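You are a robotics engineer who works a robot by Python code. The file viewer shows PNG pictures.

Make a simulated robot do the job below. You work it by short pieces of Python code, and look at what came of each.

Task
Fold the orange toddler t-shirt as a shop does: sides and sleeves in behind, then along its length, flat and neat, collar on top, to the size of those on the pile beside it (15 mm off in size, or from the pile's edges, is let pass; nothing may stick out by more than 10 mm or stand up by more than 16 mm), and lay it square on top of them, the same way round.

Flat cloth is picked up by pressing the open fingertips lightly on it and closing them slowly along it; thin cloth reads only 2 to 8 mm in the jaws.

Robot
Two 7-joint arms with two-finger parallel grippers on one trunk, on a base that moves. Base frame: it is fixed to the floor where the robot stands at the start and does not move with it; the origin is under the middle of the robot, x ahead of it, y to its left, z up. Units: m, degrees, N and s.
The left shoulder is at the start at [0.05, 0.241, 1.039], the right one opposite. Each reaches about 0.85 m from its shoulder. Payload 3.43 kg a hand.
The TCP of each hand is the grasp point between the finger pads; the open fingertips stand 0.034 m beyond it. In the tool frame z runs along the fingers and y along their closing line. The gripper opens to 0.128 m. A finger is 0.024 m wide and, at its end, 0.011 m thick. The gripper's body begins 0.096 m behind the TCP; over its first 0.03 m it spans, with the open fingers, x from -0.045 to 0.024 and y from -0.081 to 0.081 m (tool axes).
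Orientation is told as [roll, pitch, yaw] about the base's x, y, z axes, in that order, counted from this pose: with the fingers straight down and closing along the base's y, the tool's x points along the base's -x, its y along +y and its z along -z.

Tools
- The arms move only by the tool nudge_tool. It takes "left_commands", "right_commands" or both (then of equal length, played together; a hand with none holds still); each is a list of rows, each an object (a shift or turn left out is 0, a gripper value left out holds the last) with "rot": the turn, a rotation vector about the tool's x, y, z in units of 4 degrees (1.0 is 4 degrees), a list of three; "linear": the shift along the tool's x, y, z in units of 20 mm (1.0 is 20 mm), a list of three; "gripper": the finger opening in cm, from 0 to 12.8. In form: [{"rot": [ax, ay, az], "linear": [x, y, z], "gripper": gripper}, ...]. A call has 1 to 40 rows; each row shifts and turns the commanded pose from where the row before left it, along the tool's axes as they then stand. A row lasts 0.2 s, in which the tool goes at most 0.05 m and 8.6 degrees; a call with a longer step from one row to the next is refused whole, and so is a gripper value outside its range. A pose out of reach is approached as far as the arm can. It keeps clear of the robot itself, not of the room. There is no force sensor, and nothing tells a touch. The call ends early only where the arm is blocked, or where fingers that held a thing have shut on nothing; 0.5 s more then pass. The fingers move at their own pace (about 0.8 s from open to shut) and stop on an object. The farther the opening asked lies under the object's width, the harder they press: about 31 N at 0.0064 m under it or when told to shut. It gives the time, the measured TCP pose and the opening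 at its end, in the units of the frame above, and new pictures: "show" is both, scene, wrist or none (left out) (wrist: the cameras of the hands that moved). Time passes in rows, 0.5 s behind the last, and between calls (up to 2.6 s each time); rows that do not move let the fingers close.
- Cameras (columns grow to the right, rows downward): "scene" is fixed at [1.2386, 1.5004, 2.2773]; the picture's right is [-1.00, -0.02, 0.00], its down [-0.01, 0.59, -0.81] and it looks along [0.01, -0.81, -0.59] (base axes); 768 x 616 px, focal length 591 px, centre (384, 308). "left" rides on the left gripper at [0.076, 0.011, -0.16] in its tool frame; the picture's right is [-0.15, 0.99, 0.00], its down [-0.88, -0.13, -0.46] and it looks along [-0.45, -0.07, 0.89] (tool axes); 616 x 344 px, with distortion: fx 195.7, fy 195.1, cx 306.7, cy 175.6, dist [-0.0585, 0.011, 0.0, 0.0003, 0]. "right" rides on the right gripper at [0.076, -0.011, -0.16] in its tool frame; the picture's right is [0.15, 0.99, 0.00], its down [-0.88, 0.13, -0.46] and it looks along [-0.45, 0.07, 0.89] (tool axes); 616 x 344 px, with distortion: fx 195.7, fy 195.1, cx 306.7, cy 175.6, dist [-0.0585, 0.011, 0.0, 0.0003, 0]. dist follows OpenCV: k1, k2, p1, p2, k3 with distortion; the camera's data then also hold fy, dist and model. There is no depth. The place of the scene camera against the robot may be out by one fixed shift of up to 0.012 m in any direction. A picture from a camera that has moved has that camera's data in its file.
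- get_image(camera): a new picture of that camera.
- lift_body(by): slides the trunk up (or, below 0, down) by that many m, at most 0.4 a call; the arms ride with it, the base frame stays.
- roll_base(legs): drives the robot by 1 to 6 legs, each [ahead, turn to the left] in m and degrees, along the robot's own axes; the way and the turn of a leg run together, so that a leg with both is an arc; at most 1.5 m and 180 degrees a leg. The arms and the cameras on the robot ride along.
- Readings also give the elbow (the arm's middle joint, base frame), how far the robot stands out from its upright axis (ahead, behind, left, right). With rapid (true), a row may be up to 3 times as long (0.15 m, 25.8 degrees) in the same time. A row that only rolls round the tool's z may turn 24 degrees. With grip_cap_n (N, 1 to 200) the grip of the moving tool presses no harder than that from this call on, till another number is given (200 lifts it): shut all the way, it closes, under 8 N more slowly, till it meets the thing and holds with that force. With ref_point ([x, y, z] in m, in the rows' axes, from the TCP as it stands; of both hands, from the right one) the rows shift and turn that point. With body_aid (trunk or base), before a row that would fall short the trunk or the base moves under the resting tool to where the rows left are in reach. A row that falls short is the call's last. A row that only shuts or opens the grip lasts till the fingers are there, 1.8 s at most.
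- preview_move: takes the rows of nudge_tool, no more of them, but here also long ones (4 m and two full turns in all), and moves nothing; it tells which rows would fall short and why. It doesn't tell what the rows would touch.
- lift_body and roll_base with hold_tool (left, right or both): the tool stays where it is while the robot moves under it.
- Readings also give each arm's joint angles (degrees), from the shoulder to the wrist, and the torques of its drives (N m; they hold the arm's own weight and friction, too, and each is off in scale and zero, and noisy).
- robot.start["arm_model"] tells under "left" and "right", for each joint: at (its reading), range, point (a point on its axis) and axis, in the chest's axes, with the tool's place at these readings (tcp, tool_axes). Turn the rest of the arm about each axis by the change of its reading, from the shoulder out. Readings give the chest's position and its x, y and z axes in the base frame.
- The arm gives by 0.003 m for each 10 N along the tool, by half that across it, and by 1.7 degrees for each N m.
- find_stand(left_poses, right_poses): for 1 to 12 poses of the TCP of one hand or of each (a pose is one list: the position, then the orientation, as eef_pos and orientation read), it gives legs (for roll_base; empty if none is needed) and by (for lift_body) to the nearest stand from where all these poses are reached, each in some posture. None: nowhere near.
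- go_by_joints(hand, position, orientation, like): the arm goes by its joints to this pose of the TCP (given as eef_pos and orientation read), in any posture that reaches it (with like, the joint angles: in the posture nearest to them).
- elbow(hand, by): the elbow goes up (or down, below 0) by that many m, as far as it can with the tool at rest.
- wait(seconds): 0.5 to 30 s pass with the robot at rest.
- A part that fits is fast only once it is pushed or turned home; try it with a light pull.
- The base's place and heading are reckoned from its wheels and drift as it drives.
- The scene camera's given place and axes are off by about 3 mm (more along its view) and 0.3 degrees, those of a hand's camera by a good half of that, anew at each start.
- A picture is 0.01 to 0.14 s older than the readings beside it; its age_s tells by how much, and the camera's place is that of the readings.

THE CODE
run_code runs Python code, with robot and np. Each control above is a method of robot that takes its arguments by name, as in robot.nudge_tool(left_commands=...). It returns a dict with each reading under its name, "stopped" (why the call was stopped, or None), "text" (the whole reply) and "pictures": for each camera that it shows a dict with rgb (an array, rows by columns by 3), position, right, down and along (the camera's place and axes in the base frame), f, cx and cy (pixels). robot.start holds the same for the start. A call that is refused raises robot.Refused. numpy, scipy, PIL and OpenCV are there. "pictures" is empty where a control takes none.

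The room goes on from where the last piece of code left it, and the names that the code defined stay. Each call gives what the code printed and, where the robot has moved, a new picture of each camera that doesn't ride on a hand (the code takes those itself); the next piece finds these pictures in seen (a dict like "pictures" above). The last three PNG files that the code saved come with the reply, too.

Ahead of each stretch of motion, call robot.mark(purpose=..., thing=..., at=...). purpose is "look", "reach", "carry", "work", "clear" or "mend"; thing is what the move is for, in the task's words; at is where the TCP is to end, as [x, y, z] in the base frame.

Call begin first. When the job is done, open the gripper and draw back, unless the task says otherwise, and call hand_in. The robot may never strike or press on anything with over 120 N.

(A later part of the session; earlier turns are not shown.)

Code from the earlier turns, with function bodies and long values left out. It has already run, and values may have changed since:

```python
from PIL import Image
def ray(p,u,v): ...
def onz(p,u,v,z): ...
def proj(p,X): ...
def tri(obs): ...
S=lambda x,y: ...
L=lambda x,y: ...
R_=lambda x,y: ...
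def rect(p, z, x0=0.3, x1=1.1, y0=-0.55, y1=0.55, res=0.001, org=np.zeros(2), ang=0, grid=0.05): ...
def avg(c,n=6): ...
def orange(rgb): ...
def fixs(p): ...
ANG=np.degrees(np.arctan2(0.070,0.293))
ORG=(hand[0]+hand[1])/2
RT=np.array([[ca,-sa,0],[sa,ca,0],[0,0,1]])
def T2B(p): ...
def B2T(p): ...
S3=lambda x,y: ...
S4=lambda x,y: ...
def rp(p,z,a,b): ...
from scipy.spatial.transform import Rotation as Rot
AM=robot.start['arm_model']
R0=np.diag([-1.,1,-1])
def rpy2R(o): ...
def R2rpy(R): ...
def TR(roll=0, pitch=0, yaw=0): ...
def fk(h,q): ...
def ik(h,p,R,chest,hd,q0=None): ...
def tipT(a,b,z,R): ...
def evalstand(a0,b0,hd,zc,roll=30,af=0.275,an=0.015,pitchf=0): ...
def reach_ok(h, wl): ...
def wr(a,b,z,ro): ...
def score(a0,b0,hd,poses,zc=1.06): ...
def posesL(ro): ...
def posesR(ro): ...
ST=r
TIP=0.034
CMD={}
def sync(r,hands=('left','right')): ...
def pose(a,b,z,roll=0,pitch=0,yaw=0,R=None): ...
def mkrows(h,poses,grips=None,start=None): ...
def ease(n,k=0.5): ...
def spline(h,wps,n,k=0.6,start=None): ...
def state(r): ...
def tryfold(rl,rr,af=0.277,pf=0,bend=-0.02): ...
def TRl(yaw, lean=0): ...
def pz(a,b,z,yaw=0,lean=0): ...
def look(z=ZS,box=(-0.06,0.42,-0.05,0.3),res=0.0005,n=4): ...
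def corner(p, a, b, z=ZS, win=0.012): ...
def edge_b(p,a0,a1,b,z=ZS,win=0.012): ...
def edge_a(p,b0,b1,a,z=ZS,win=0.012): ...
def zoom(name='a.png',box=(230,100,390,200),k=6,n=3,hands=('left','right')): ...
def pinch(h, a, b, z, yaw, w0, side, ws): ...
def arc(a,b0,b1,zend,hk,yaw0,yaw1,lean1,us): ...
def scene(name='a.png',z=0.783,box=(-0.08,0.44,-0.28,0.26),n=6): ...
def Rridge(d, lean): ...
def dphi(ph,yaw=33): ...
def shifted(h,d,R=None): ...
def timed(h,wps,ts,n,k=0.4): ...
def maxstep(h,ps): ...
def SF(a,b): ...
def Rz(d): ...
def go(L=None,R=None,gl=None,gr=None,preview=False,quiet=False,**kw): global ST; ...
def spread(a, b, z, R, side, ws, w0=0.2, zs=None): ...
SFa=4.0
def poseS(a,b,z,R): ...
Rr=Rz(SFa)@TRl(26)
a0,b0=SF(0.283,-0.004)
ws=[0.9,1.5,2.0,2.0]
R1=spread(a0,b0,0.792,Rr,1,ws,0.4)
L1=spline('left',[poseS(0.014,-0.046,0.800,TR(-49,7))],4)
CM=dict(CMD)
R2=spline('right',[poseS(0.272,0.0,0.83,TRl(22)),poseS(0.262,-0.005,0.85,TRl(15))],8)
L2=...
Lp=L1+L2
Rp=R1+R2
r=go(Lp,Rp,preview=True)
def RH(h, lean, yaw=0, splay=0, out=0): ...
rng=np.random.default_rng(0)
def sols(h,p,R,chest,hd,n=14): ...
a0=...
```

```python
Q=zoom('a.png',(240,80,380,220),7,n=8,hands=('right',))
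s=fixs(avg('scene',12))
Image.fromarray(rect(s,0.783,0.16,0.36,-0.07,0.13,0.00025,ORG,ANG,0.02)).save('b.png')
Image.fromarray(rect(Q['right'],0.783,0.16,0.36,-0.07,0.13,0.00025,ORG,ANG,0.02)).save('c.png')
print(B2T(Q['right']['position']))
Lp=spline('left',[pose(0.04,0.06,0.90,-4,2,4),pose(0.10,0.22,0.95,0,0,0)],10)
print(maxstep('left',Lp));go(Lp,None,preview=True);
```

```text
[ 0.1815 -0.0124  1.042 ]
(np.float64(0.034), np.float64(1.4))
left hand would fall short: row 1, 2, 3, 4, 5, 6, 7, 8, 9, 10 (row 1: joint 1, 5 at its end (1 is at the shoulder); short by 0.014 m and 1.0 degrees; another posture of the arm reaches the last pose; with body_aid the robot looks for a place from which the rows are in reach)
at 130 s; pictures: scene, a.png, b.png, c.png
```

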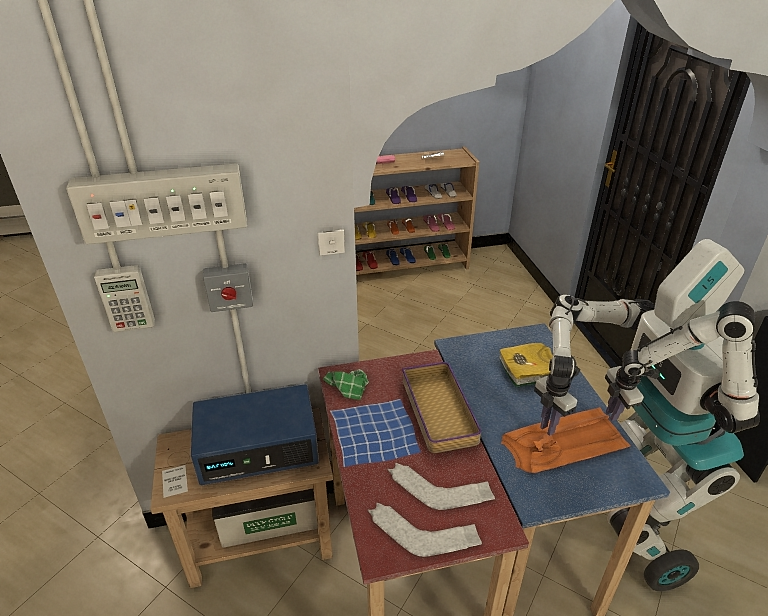

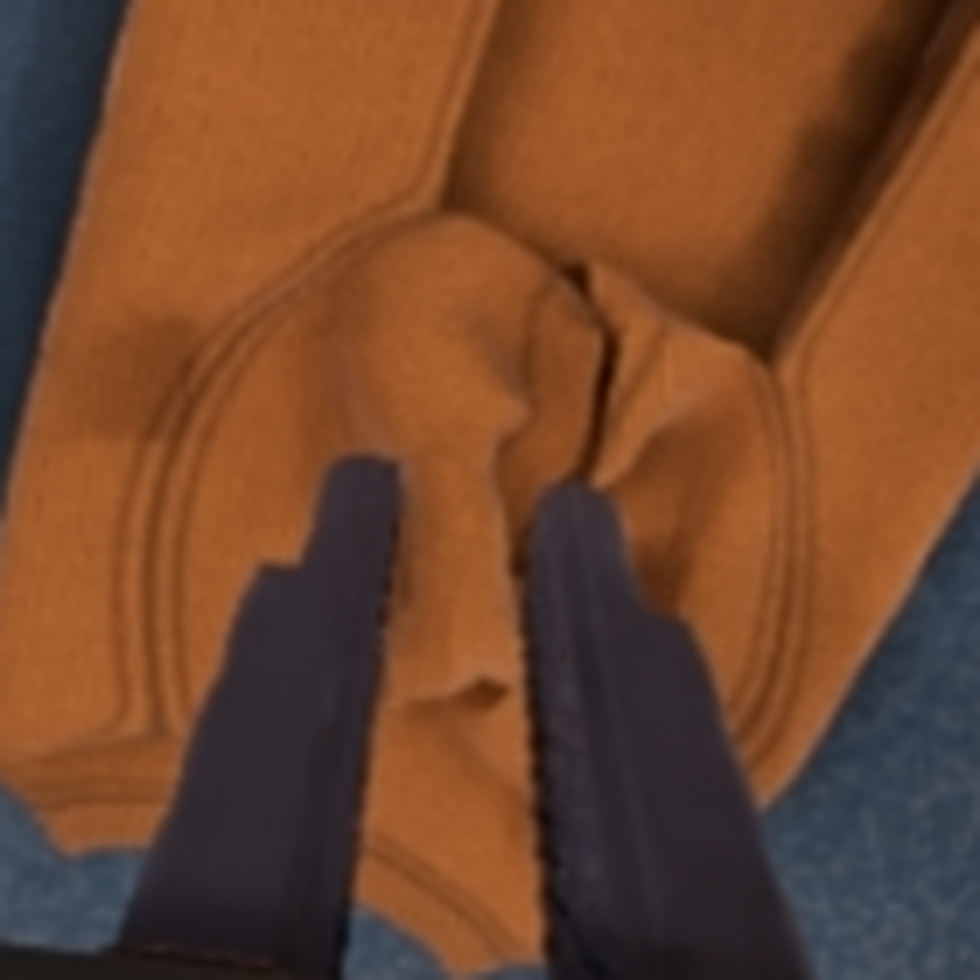

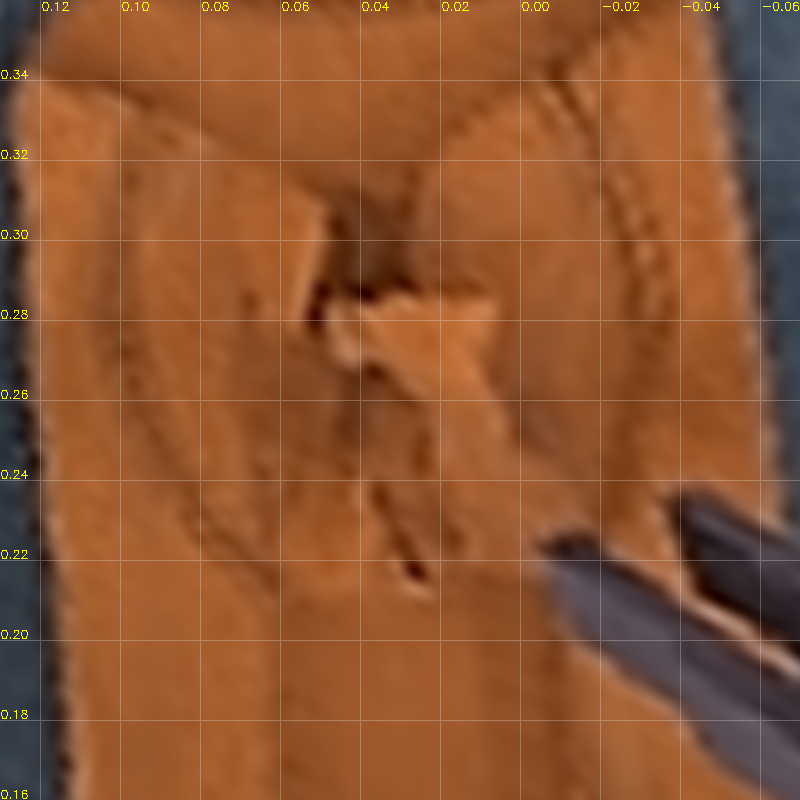

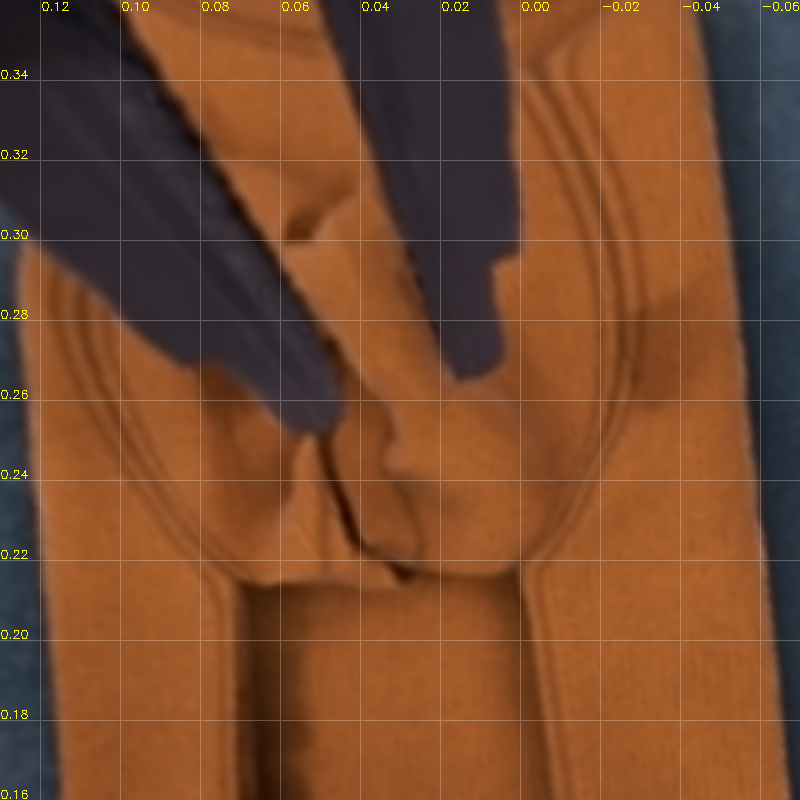

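```python
def jac_dirs():
    q=np.array(ST['left_joint angles'],float)
    C=Rot.from_euler('z',13.2,degrees=True).as_matrix();ch=np.array(ST['chest position'])
    for dq in [(-10,20,0,0,0,0,0),(-10,30,0,0,10,15,0),(-5,30,0,-10,10,25,0),(-5,25,10,-5,10,25,0)]:
        p,R,pts=fk('left',q+np.array(dq));p=C@p+ch;R=C@R
        print(dq,B2T(p+R[:,2]*TIP),(RT.T@R[:,2]).round(2))
jac_dirs()
for nm,w in [('roll-35',pose(0.03,0.02,0.93,-35,4,4)),('fwd',pose(0.12,0.03,0.92,-20,0,4)),('pitch',pose(0.08,0.03,0.93,-20,-25,4)),('left',pose(0.06,0.15,0.93,-30,0,4)),('p+',pose(0.06,0.03,0.92,-10,20,4))]:
    print(nm,end=' ');go(spline('left',[w],10),None,preview=True)
```

```text
(-10, 20, 0, 0, 0, 0, 0) [ 0.0051 -0.0311  0.8935] [-0.19 -0.47 -0.86]
(-10, 30, 0, 0, 10, 15, 0) [ 0.0863 -0.0664  0.9604] [ 0.08 -0.72 -0.69]
(-5, 30, 0, -10, 10, 25, 0) [ 0.2034 -0.0707  1.0716] [ 0.43 -0.74 -0.51]
(-5, 25, 10, -5, 10, 25, 0) [ 0.1092 -0.1311  1.0389] [ 0.27 -0.77 -0.59]
roll-35 left hand would fall short: row 6, 7, 8, 9 (row 6: joint 1, 3, 5 at its end (1 is at the shoulder); short by 0.013 m and 3.0 degrees; another posture of the arm reaches the last pose; with body_aid the robot looks for a place from which the rows are in reach)
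fwd left hand would fall short: row 4, 5, 6, 7, 8, 9, 10 (row 4: joint 1, 3, 5 at its end (1 is at the shoulder); short by 0.006 m and 0.0 degrees; another posture of the arm reaches the last pose; with body_aid the robot looks for a place from which the rows are in reach)
pitch left hand would fall short: row 1, 2, 3, 4, 5, 6, 7, 8, 9 (row 1: joint 1, 5 at its end (1 is at the shoulder); short by 0.006 m and 2.0 degrees; the last pose is in reach with the trunk moved by -0.1 m; with body_aid the robot looks for a place from which the rows are in reach)
left left hand would fall short: row 1, 3, 4, 5, 6, 7, 8, 9, 10 (row 1: joint 1, 5 at its end (1 is at the shoulder); short by 0.011 m and 1.0 degrees; another posture of the arm reaches the last pose; with body_aid the robot looks for a place from which the rows are in reach)
p+ left hand would fall short: row 5, 6, 7, 8, 9, 10 (row 5: joint 1, 3, 5 at its end (1 is at the shoulder); short by 0.014 m and 2.0 degrees; another posture of the arm reaches the last pose; with body_aid the robot looks for a place from which the rows are in reach)
at 130 s; pictures: scene
```

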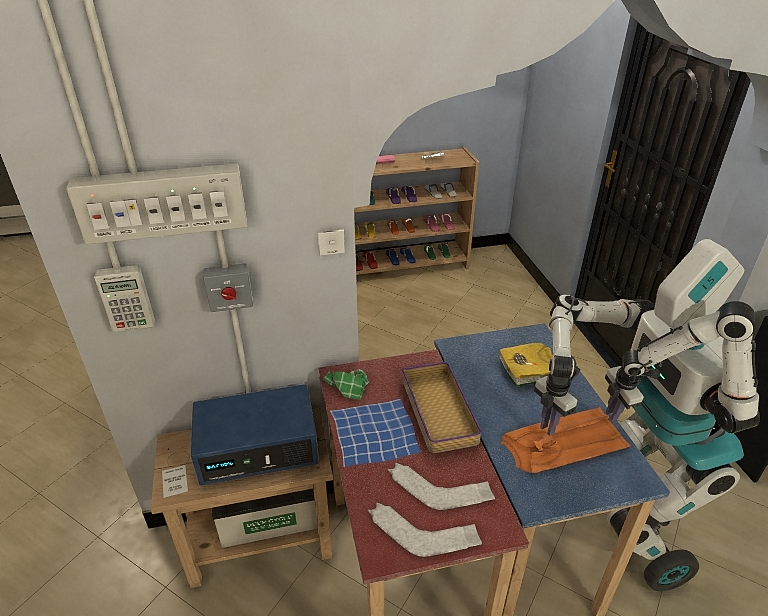

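```python
def pinsweep(a,b,zpin,R,side,ws):
    # (a,b,zpin): outer-lower corner of the pinning finger's tip; side=+1: the -y finger pins
    y=RT.T@R[:,1]
    return [pose(*(np.array([a,b,zpin])+side*y*(0.009+w/200)),R=R) for w in ws]
Rr=TRl(14,7)
ws=[0.3,1.0,1.8,2.6,3.4,4.2,5.0,5.6,5.6]
R2=pinsweep(0.273,-0.018,0.7843,Rr,1,ws)
t0=B2T(R2[0][0]+Rr[:,2]*TIP)
R1=spline('right',[pose(t0[0],t0[1],0.815,R=Rr),R2[0]],7)
CM=dict(CMD);CMD['right']=R2[-1]
R3=spline('right',[shifted('right',[-0.005,0,0.045])],4,0.3)
CMD.update(CM)
Rp=R1+R2+R3;print(maxstep('right',Rp),t0)
r=go(None,Rp,preview=True)
if 'every row' in r['text']:
    robot.mark(purpose='work',thing='orange t-shirt: smooth the cuffs flat',at=R2[-1][0].round(3).tolist())
    go(None,Rp,None,[0.3]*7+ws+[5.6]*4)
    Q=zoom('a.png',(230,70,390,220),6,n=6,hands=('right',))
    Image.fromarray(rect(Q['right'],0.786,0.1,0.4,-0.09,0.15,0.0003,ORG,ANG,0.02)).save('c.png')
    s=scene('b.png')
```

```text
(np.float64(0.016), np.float64(2.2)) [ 0.2705 -0.0079  0.7856]
every row is in reach
left tip [0.0111 0.0071 0.8445] err [-0.7  0.1 -0.5] rerr [-0.3 -0.2 -0.4] w 0.0164 q [169.5, -9.6, -141.0, 128.0, -163.7, -35.9, 30.6] tq [4.93, 4.66, -0.18, -5.09, 0.19, -0.05, 0.0]
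right tip [0.259  0.0173 0.8335] err [-0.2 -0.4 -0.4] rerr [ 0.2 -0.1 -0.3] w 0.0564 q [100.9, 8.1, -95.3, 70.1, -73.9, 84.8, -132.7] tq [16.48, 0.96, 6.03, -1.71, 0.35, 0.2, -0.16]
t 134.7 stopped None chest [-0.2487 -0.002   1.0401]
NOTE ["right joints allow a turn about the tool's z of: [330.0, -40.0]"]
at 135 s; pictures: scene, a.png, c.png, b.png
```

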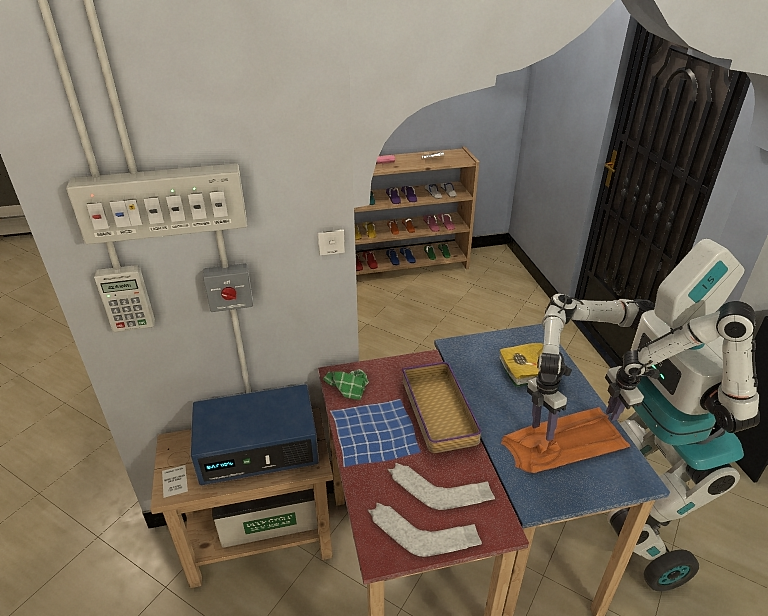

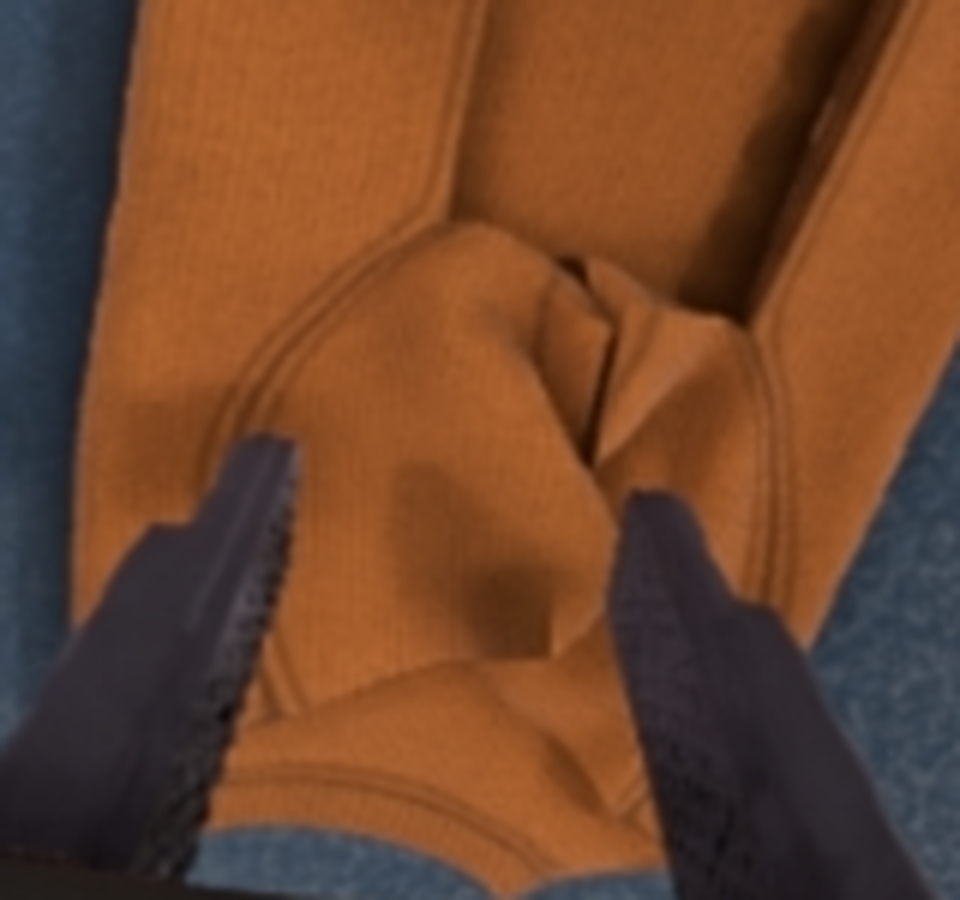

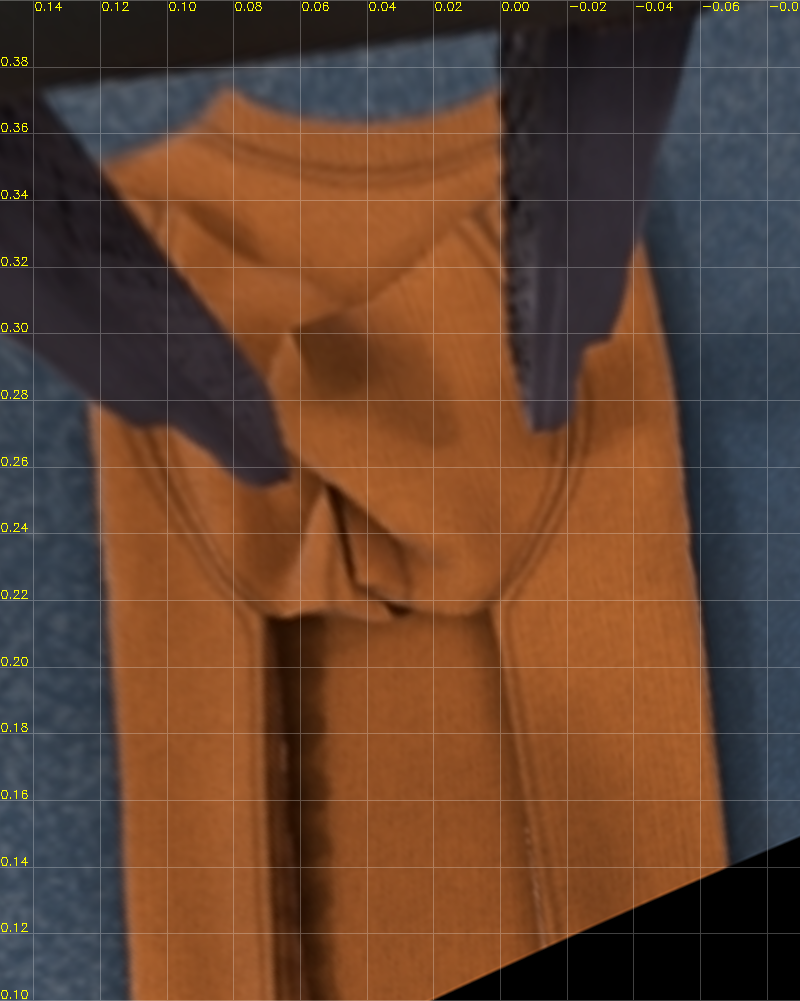

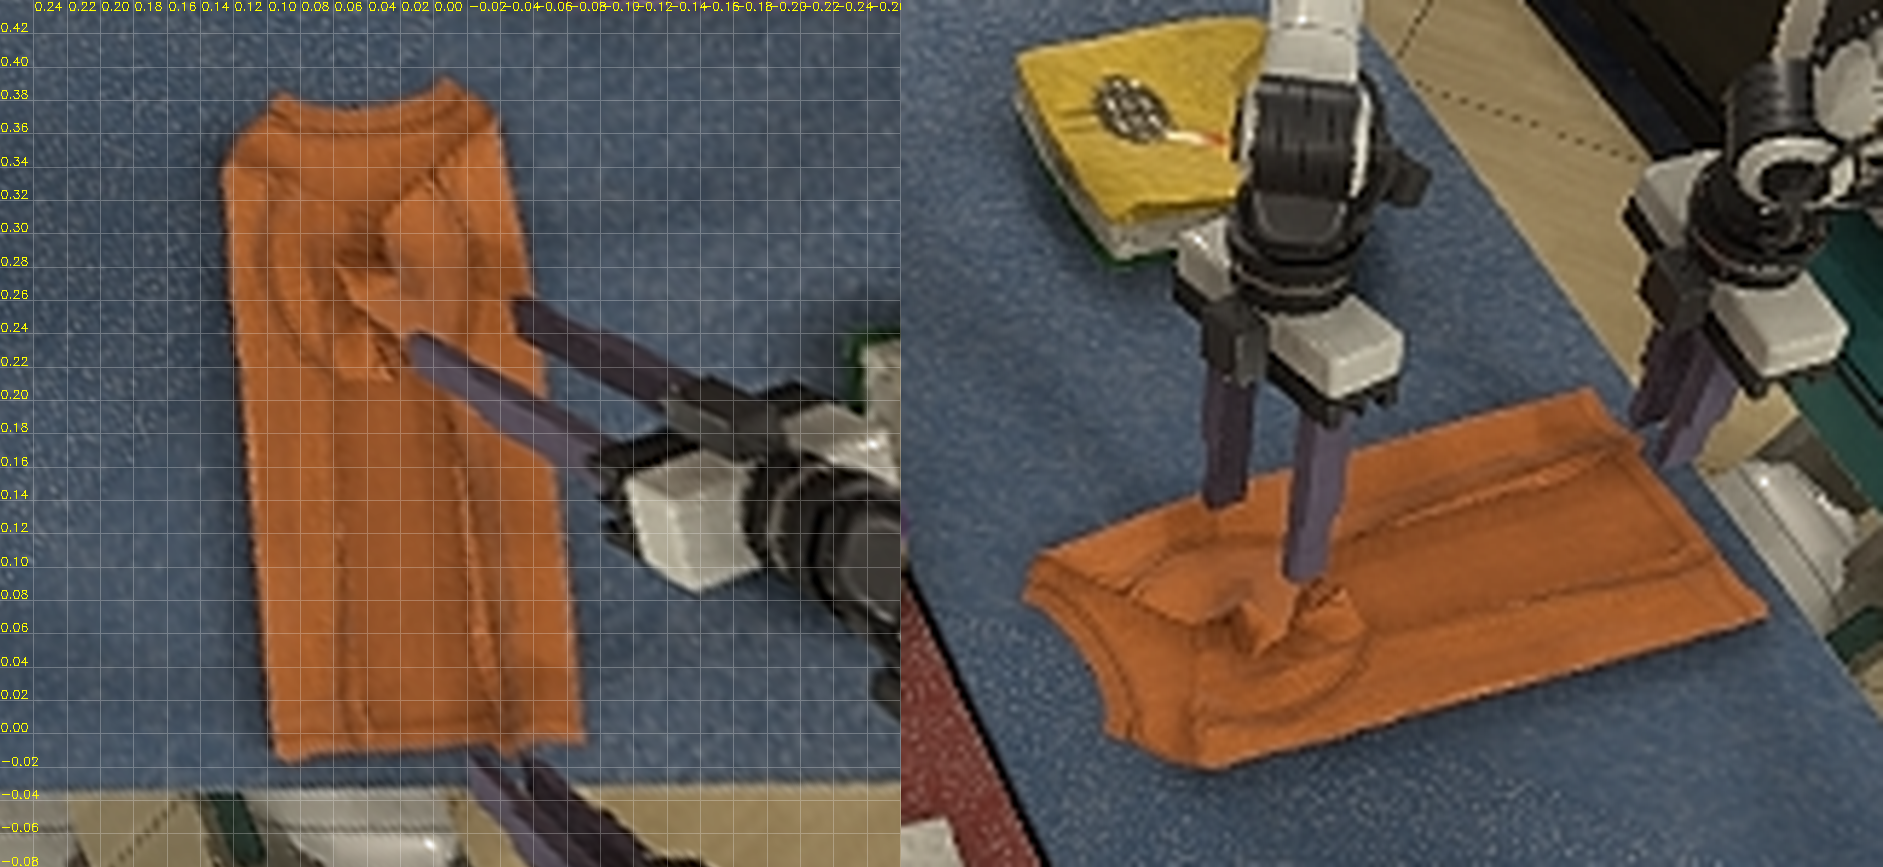

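```python
robot.mark(purpose='clear',thing='orange t-shirt',at=(CMD['right'][0]+[0,0,0.09]).round(3).tolist())
r=robot.lift_body(by=0.09);ST=r;sync(r);state(r)
ch=np.array(r['chest position'])
pl=pose(0.11,0.02,0.93,0,0,4)
for s_ in sols('left',*pl,ch,13.2,20): print('L',s_)
pr=pose(0.24,-0.16,0.95,R=RH('right',0,0,0,10))
for s_ in sols('right',*pr,ch,13.2,16): print('R',s_)
```

```text
left tip [0.0109 0.0073 0.934 ] err [0. 0. 0.] rerr [0. 0. 0.] w 0.0164 q [169.5, -9.6, -141.0, 128.0, -163.7, -36.0, 30.6] tq [5.12, 5.35, -0.21, -5.33, 0.16, -0.14, 0.06]
right tip [0.2595 0.0173 0.9224] err [0. 0. 0.] rerr [0. 0. 0.] w 0.0564 q [100.8, 8.0, -95.4, 69.9, -73.8, 84.8, -132.9] tq [17.05, 1.73, 6.41, -1.87, 0.41, 0.13, -0.15]
t 136.4 stopped None chest [-0.2487 -0.002   1.1294]
L ([81, 15, -67, 110, 88, -112, 97], [0.1, 0.3, 1.09])
L ([81, 15, -67, 110, 88, -112, 97], [0.1, 0.3, 1.09])
L ([82, 15, -69, 110, -91, 110, -83], [0.1, 0.3, 1.1])
L ([82, 15, -69, 110, 89, -110, 97], [0.1, 0.3, 1.1])
L ([83, 16, -69, 110, 89, -110, 97], [0.1, 0.3, 1.1])
L ([97, 19, -84, 110, 99, -96, 96], [0.1, 0.32, 1.17])
L ([99, 19, -86, 110, 101, -93, 95], [0.1, 0.32, 1.18])
L ([104, 19, -91, 110, -76, 89, -85], [0.09, 0.32, 1.2])
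L ([112, 18, -100, 110, -71, 81, -88], [0.08, 0.32, 1.24])
L ([112, 18, -99, 110, -71, 81, -88], [0.08, 0.32, 1.24])
L ([119, 17, -107, 110, -65, 74, -90], [0.07, 0.31, 1.27])
L ([120, 17, -107, 110, 115, -74, 89], [0.07, 0.31, 1.27])
L ([148, -1, -136, 110, -28, 49, -117], [-0.02, 0.22, 1.38])
L ([155, -10, -144, 110, -10, 45, -132], [-0.06, 0.17, 1.4])
R ([75, 33, -51, 93, 83, -112, -36], [0.06, -0.4, 1.07])
R ([75, 33, -51, 93, 83, -112, -36], [0.06, -0.4, 1.07])
R ([75, 33, -51, 93, 83, -112, -36], [0.06, -0.4, 1.07])
R ([75, 33, -51, 93, 83, -112, -36], [0.06, -0.4, 1.07])
R ([75, 33, -51, 93, 83, -112, -36], [0.06, -0.4, 1.07])
R ([87, 39, -71, 93, 95, -100, -35], [0.05, -0.42, 1.12])
R ([89, 39, -72, 93, 96, -99, -35], [0.05, -0.43, 1.13])
R ([96, 40, -83, 93, -79, 93, 144], [0.05, -0.43, 1.16])
R ([97, 40, -85, 93, -78, 92, 144], [0.05, -0.43, 1.16])
R ([132, 30, -136, 93, 135, -64, -51], [0.01, -0.39, 1.3])
at 136 s; pictures: scene
```

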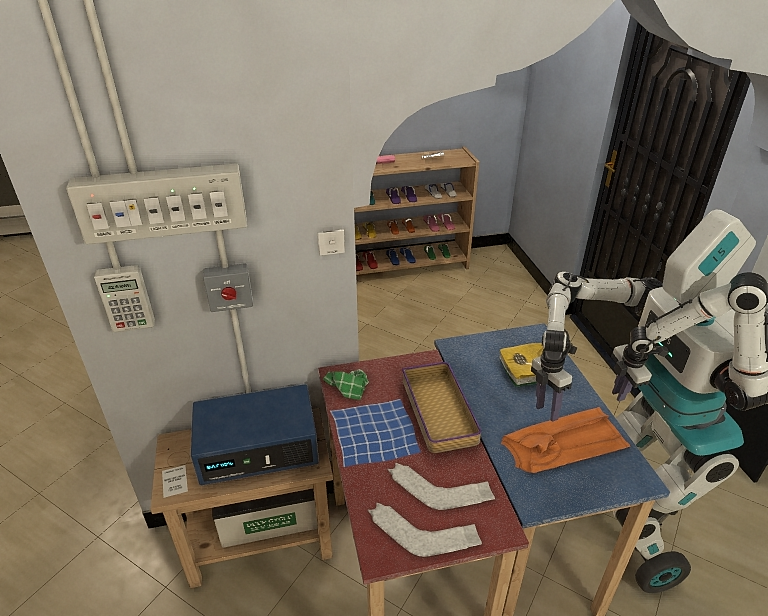

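```python
s=scene('a.png',box=(-0.10,0.46,-0.46,0.26))
Q={c:avg(c,3) for c in('left','right')}
Image.fromarray(np.vstack([np.array(Image.fromarray(Q[c]['rgb']).resize((1232,688),Image.LANCZOS)) for c in Q])).save('b.png')
Image.fromarray(s['rgb']).resize((1536,1232),Image.LANCZOS).save('c.png')
state(ST)
print(AM['left']['range'],AM['right']['range'])
```

```text
left tip [0.0109 0.0073 0.934 ] err [0. 0. 0.] rerr [0. 0. 0.] w 0.0164 q [169.5, -9.6, -141.0, 128.0, -163.7, -36.0, 30.6] tq [5.12, 5.35, -0.21, -5.33, 0.16, -0.14, 0.06]
right tip [0.2595 0.0173 0.9224] err [0. 0. 0.] rerr [0. 0. 0.] w 0.0564 q [100.8, 8.0, -95.4, 69.9, -73.8, 84.8, -132.9] tq [17.05, 1.73, 6.41, -1.87, 0.41, 0.13, -0.15]
t 136.4 stopped None chest [-0.2487 -0.002   1.1294]
[[-66.0, 170.0], [-23.0, 147.0], [-147.0, 147.0], [2.0, 144.0], [-164.0, 164.0], [-115.0, 115.0], [-172.0, 172.0]] [[-66.0, 170.0], [-23.0, 147.0], [-147.0, 147.0], [2.0, 144.0], [-164.0, 164.0], [-115.0, 115.0], [-172.0, 172.0]]
at 136 s; pictures: b.png, c.png
```

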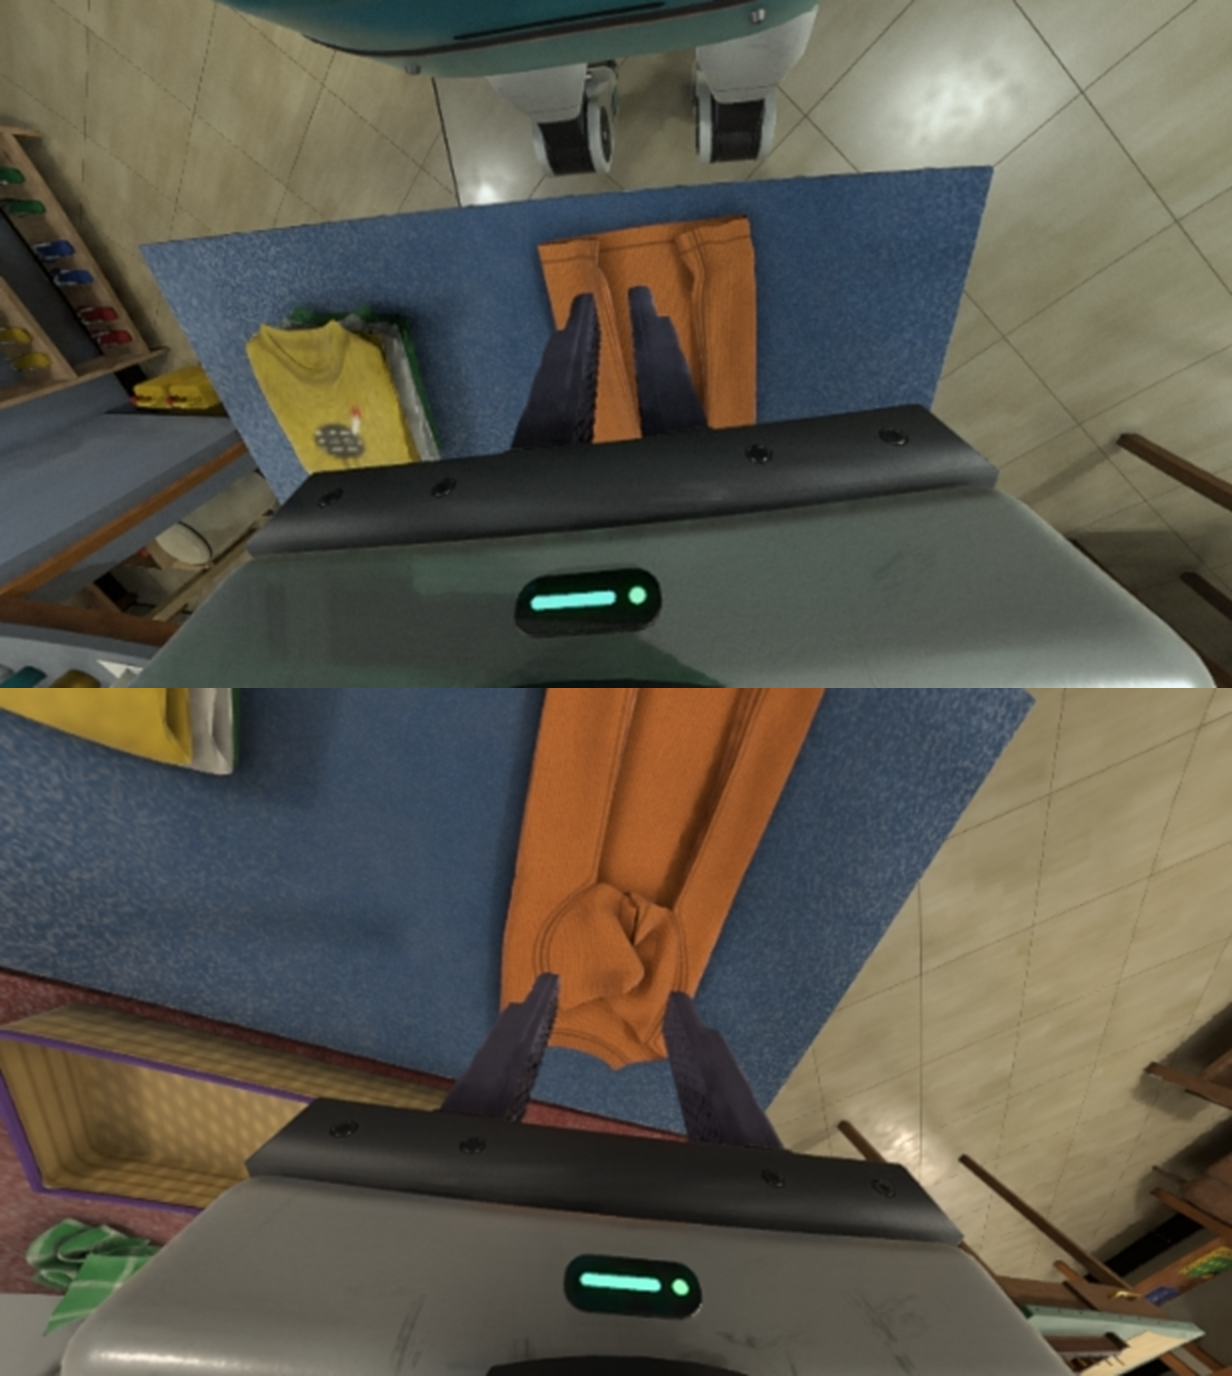

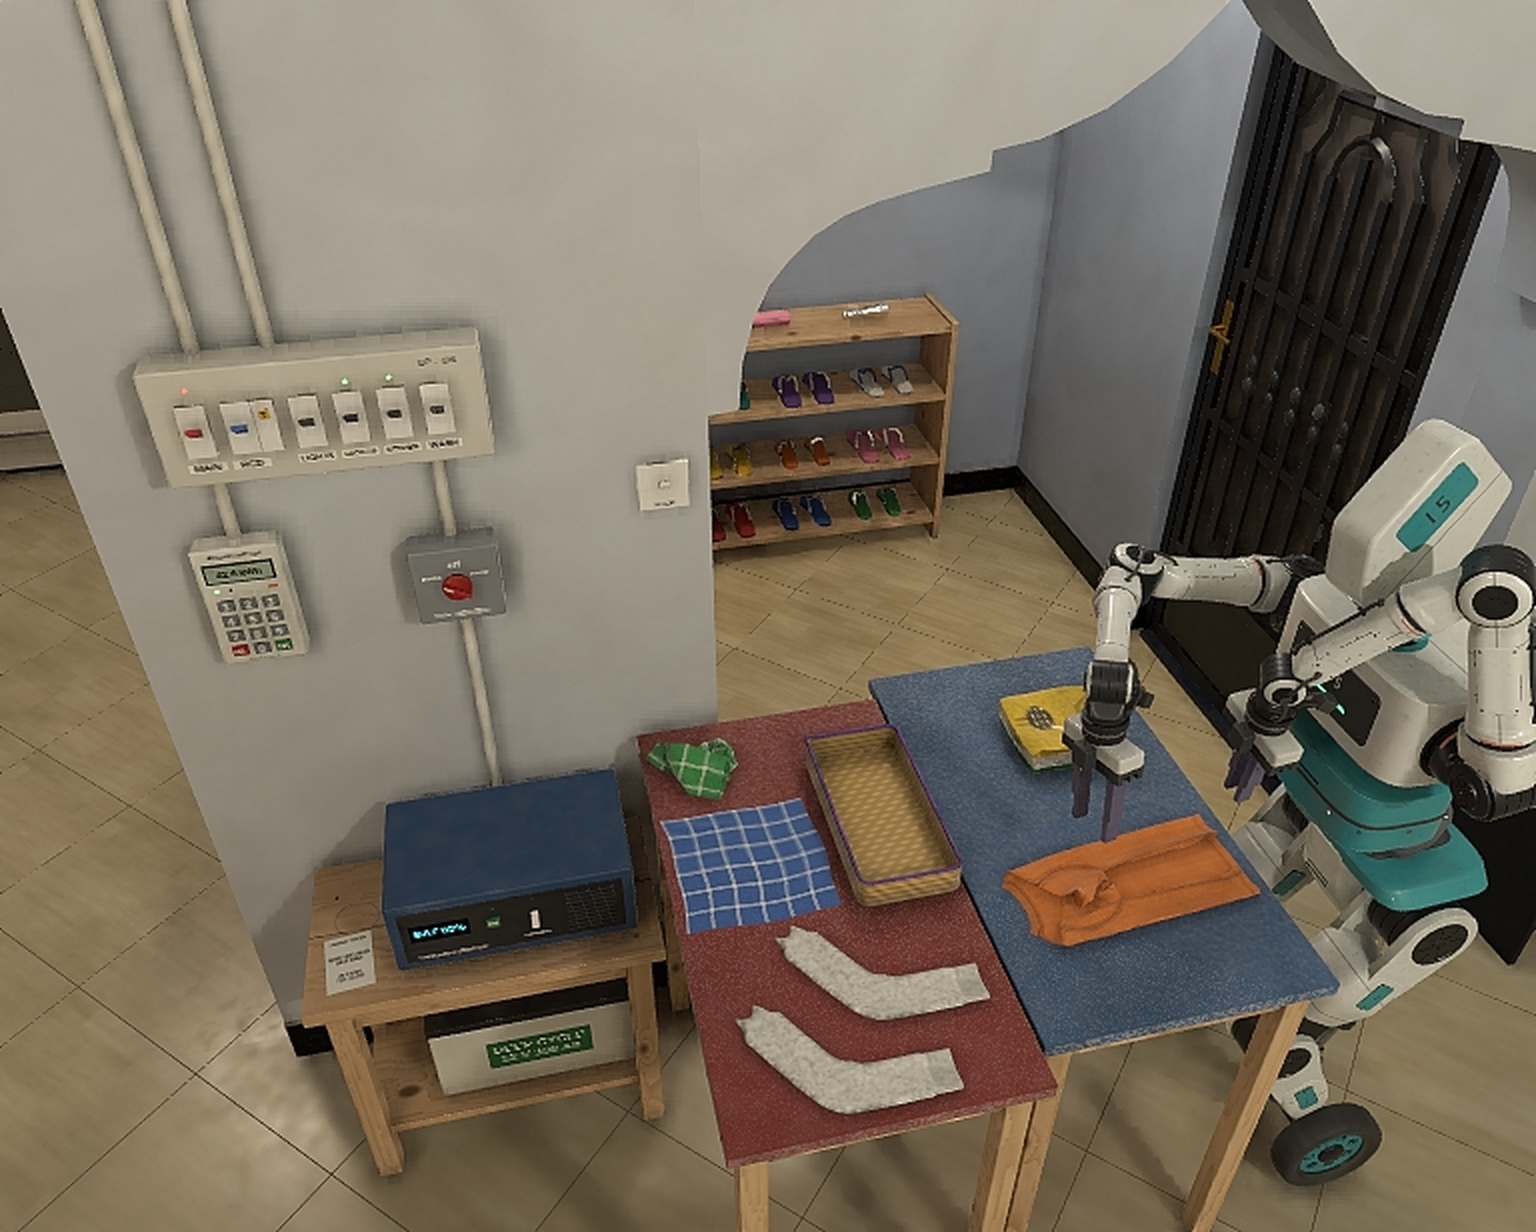

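View /a.png

```text
The path /a.png does not exist. Please provide a valid path.
```

```python
import os;print(os.getcwd())
A=rect(s,0.783,-0.10,0.46,-0.46,0.26,0.0007,ORG,ANG,0.02)
Image.fromarray(A).save('a.png')
Image.fromarray(np.hstack([rect(Q[c],0.785,-0.06,0.42,-0.12,0.16,0.0005,ORG,ANG,0.02) for c in Q])).save('b.png')
Image.fromarray(Q['right']['rgb']).crop((230,50,390,200)).resize((1120,1050),Image.LANCZOS).save('c.png')
```

```text
/workdir/runs/start0
at 136 s; pictures: a.png, b.png, c.png
```

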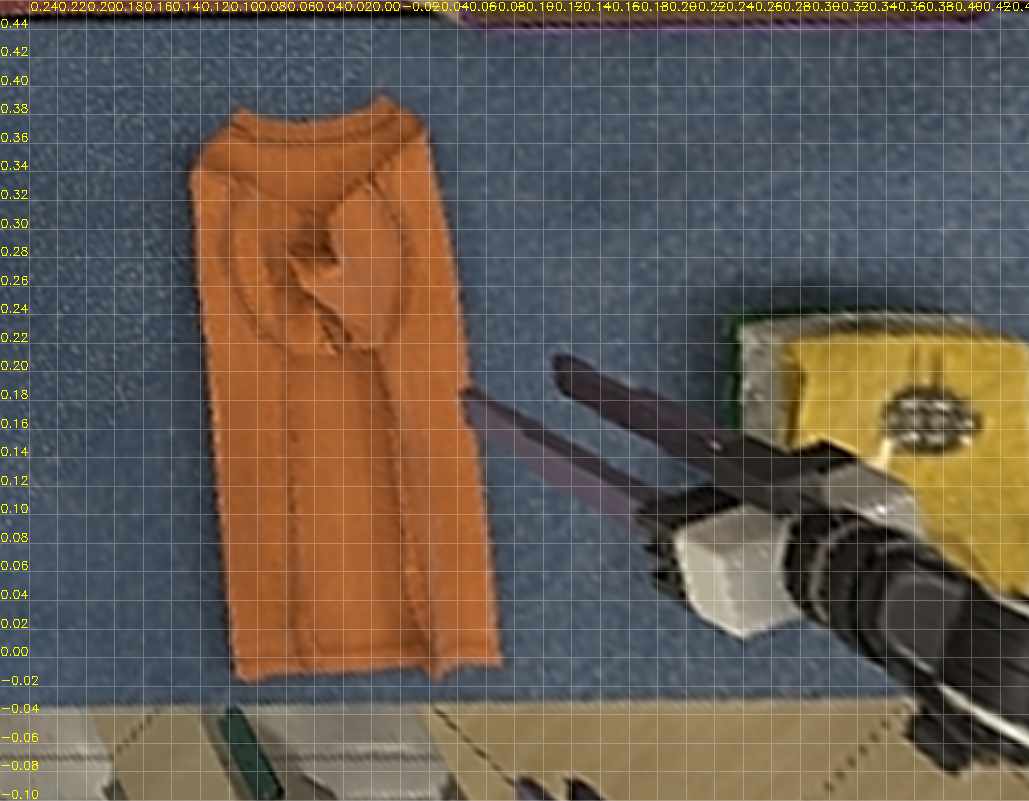

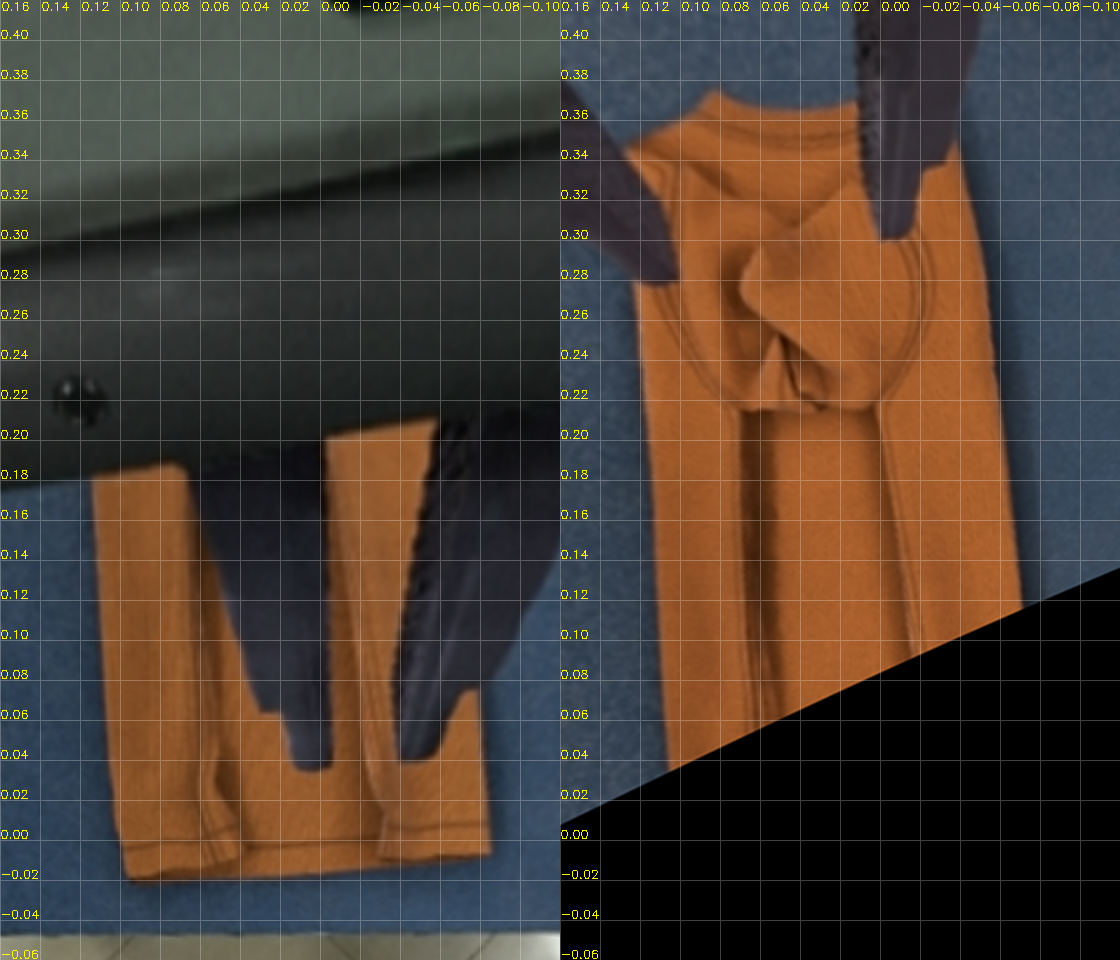

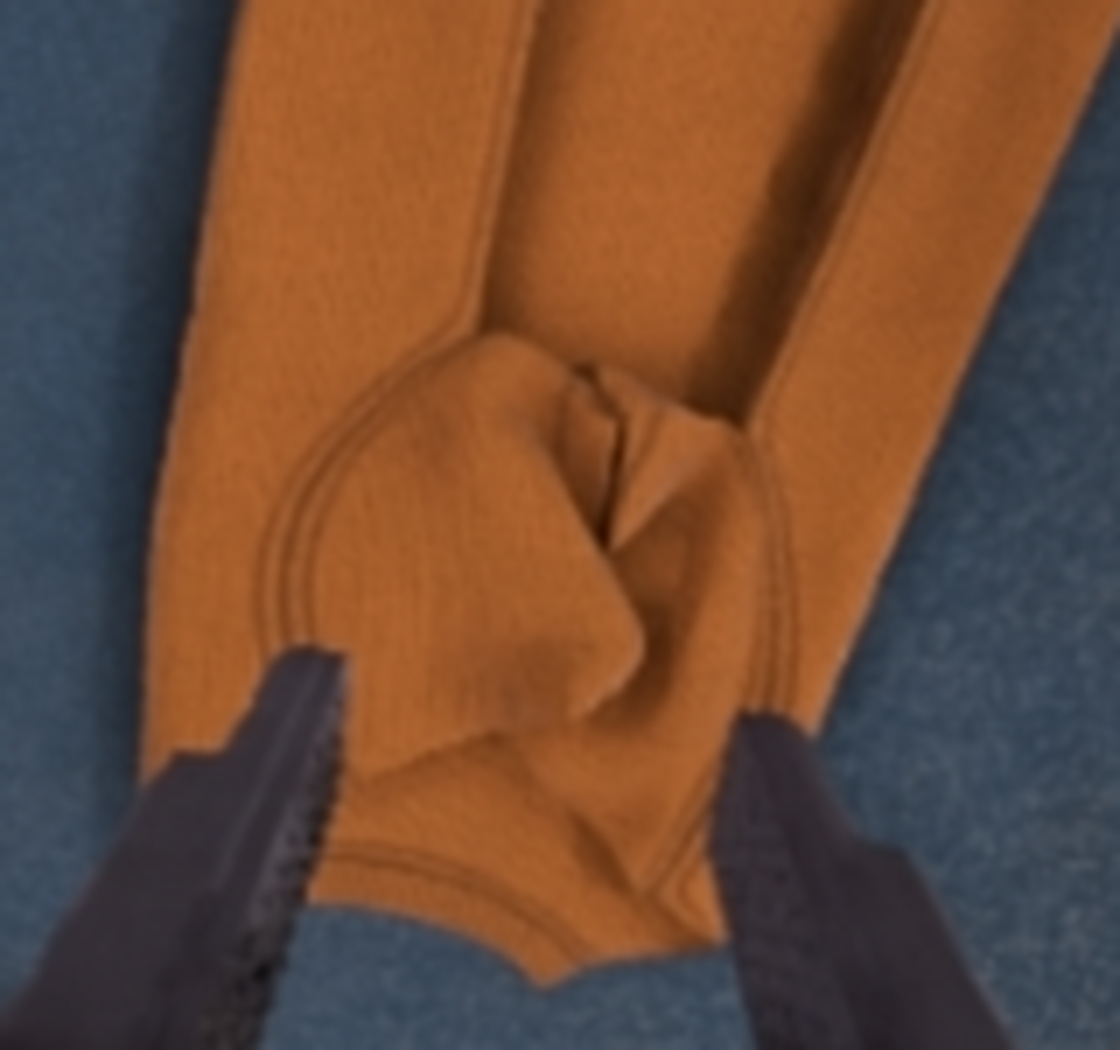

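```python
chest=np.array(ST['chest position']);print([k for k in ST if 'chest' in k or 'robot' in k or 'trunk' in k])
print(ST['text'])
hd=13.2
def jpath(h,q0,q1,n=11):
    C=Rz(hd)
    for t in np.linspace(0,1,n):
        q=np.array(q0)*(1-t)+np.array(q1)*t
        p,R,pts=fk(h,q);p=C@p+chest;R=C@R
        cam=p+R@np.array([0.076,0,-0.16])
        print(round(t,1),'tip',B2T(p+R[:,2]*TIP).round(3),'cam',B2T(cam).round(3),'wrist',B2T(C@pts[5]+chest).round(3),'elbow',B2T(C@pts[3]+chest).round(2))
PR=pose(0.24,-0.16,0.93,R=RH('right',0,0,0,10))
qR,e,_=ik('right',PR[0],PR[1],chest,hd,[89,39,-72,93,96,-99,-35]);print(qR.round(),e)
jpath('right',ST['right_joint angles'],qR)
PL=pose(0.09,0.02,0.90,0,0,4)
qL,e,_=ik('left',PL[0],PL[1],chest,hd,[99,19,-86,110,101,-93,95]);print(qL.round(),e)
jpath('left',ST['left_joint angles'],qL)
```

```text
['trunk travel left (down, up)', 'robot x, y, heading', 'chest position', 'chest axes']
t: 136.4
left_eef_pos: [0.5042, 0.1355, 0.9676]
left_orientation: [-8.4, 3.9, 16.5]
left_width: 0.0164
left_joint angles: [169.5, -9.6, -141.0, 128.0, -163.7, -36.0, 30.6]
left_joint torques: [5.12, 5.35, -0.21, -5.33, 0.16, -0.14, 0.06]
left_elbow: [0.33, 0.261, 1.425]
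right_eef_pos: [0.7447, 0.1939, 0.9561]
right_orientation: [7.1, -0.1, 27.1]
right_width: 0.0564
right_joint angles: [100.8, 8.0, -95.4, 69.9, -73.8, 84.8, -132.9]
right_joint torques: [17.05, 1.73, 6.41, -1.87, 0.41, 0.13, -0.15]
right_elbow: [0.659, -0.116, 1.186]
trunk travel left (down, up): [-0.301, 0.101]
robot x, y, heading: [0.2534, 0.0556, 13.1]
stands out: [0.56, 0.28, 0.3, 0.33]
chest position: [0.2531, 0.0608, 1.1294]
chest axes: [[0.9737, 0.2277, 0.0], [-0.2277, 0.9737, 0.0], [0.0, 0.0, 1.0]]
[ 87.  40. -73.  94.  94. -97. -36.] 0.00010711294876164069
0.0 tip [0.259 0.018 0.922] cam [ 0.191 -0.024  1.115] wrist [ 0.267 -0.015  1.19 ] elbow [ 0.1  -0.27  1.19]
0.1 tip [0.236 0.114 0.966] cam [0.184 0.007 1.136] wrist [ 0.268 -0.033  1.19 ] elbow [ 0.1  -0.28  1.18]
0.2 tip [0.242 0.178 1.051] cam [0.193 0.024 1.182] wrist [ 0.268 -0.052  1.19 ] elbow [ 0.1  -0.3   1.17]
0.3 tip [0.285 0.194 1.143] cam [0.224 0.017 1.233] wrist [ 0.268 -0.071  1.19 ] elbow [ 0.1  -0.32  1.16]
0.4 tip [0.355 0.164 1.208] cam [ 0.271 -0.017  1.268] wrist [ 0.267 -0.09   1.19 ] elbow [ 0.1  -0.34  1.16]
0.5 tip [0.429 0.102 1.222] cam [ 0.321 -0.069  1.273] wrist [ 0.265 -0.11   1.191] elbow [ 0.09 -0.35  1.15]
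0.6 tip [0.481 0.028 1.183] cam [ 0.355 -0.126  1.245] wrist [ 0.262 -0.129  1.191] elbow [ 0.08 -0.37  1.14]
0.7 tip [ 0.489 -0.039  1.106] cam [ 0.362 -0.177  1.196] wrist [ 0.258 -0.149  1.192] elbow [ 0.08 -0.38  1.14]
0.8 tip [ 0.444 -0.09   1.019] cam [ 0.338 -0.216  1.147] wrist [ 0.253 -0.169  1.193] elbow [ 0.07 -0.4   1.13]
0.9 tip [ 0.354 -0.127  0.954] cam [ 0.292 -0.244  1.115] wrist [ 0.247 -0.188  1.194] elbow [ 0.06 -0.41  1.13]
1.0 tip [ 0.24 -0.16  0.93] cam [ 0.24  -0.269  1.108] wrist [ 0.24  -0.207  1.196] elbow [ 0.05 -0.43  1.12]
[ 97.  19. -89. 114.  97. -90. 100.] 0.0003145317611258779
0.0 tip [0.011 0.008 0.934] cam [-0.053  0.032  1.13 ] wrist [0.027 0.048 1.2  ] elbow [-0.13  0.17  1.43]
0.1 tip [-0.072 -0.085  0.964] cam [-0.062 -0.026  1.164] wrist [0.025 0.032 1.187] elbow [-0.09  0.19  1.42]
0.2 tip [-0.116 -0.171  1.046] cam [-0.039 -0.065  1.207] wrist [0.023 0.018 1.179] elbow [-0.06  0.2   1.4 ]
0.3 tip [-0.099 -0.234  1.152] cam [ 0.01  -0.079  1.238] wrist [0.021 0.007 1.174] elbow [-0.02  0.22  1.38]
0.4 tip [-0.021 -0.258  1.244] cam [ 0.069 -0.071  1.239] wrist [ 0.021 -0.002  1.172] elbow [0.01 0.23 1.36]
0.5 tip [ 0.096 -0.242  1.285] cam [ 0.116 -0.049  1.209] wrist [ 0.024 -0.007  1.173] elbow [0.03 0.25 1.34]
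0.6 tip [ 0.211 -0.193  1.255] cam [ 0.136 -0.025  1.159] wrist [ 0.031 -0.009  1.175] elbow [0.06 0.26 1.31]
0.7 tip [ 0.282 -0.128  1.164] cam [ 0.123 -0.005  1.108] wrist [ 0.041 -0.008  1.177] elbow [0.08 0.28 1.27]
0.8 tip [ 0.281 -0.064  1.044] cam [0.088 0.006 1.075] wrist [ 0.054 -0.002  1.177] elbow [0.09 0.29 1.24]
0.9 tip [ 0.208 -0.014  0.944] cam [0.045 0.011 1.071] wrist [0.071 0.007 1.175] elbow [0.1  0.31 1.2 ]
1.0 tip [0.09 0.02 0.9 ] cam [0.014 0.015 1.094] wrist [0.09 0.02 1.17] elbow [0.1  0.32 1.17]
at 136 s; pictures: none, as the robot has not moved
```

```python
PR=pose(0.25,-0.17,0.94,R=RH('right',0,0,0,10))
qR,e,_=ik('right',PR[0],PR[1],chest,hd,[89,39,-72,93,96,-99,-35]);print(qR.round(),e)
robot.mark(purpose='reach',thing='orange t-shirt, right shoulder',at=PR[0].round(4).tolist())
try:
    r=robot.go_by_joints(hand='right',position=PR[0].tolist(),orientation=list(map(float,R2rpy(PR[1]))),like=qR.round(1).tolist())
    ST=r;sync(r);state(r);print(r['text'][-300:])
except robot.Refused as ex: print('refused',ex)
```

```text
[ 88.  40. -73.  91.  95. -98. -38.] 0.00014455744785036684
left tip [0.0111 0.0072 0.9345] err [0. 0. 0.] rerr [0. 0. 0.] w 0.0164 q [169.6, -9.5, -141.0, 128.0, -163.7, -36.1, 30.6] tq [4.7, 4.34, -0.21, -5.05, 0.19, -0.07, 0.02]
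right tip [ 0.2502 -0.1696  0.94  ] err [0. 0. 0.] rerr [0. 0. 0.] w 0.0564 q [88.1, 39.3, -73.3, 90.4, 95.1, -97.9, -38.3] tq [15.61, 0.32, 6.21, -0.62, 0.43, 0.21, -0.17]
t 141.3 stopped None chest [-0.2485 -0.0019  1.1291]
-0.17]
right_elbow: [0.644, -0.282, 1.126]
trunk travel left (down, up): [-0.301, 0.101]
robot x, y, heading: [0.2533, 0.0555, 13.1]
stands out: [0.56, 0.28, 0.3, 0.49]
chest position: [0.2532, 0.0609, 1.1291]
chest axes: [[0.9737, 0.2277, -0.0001], [-0.2277, 0.9737, -0.0002], [0.0001, 0.0002, 1.0]]
at 141 s; pictures: scene
```

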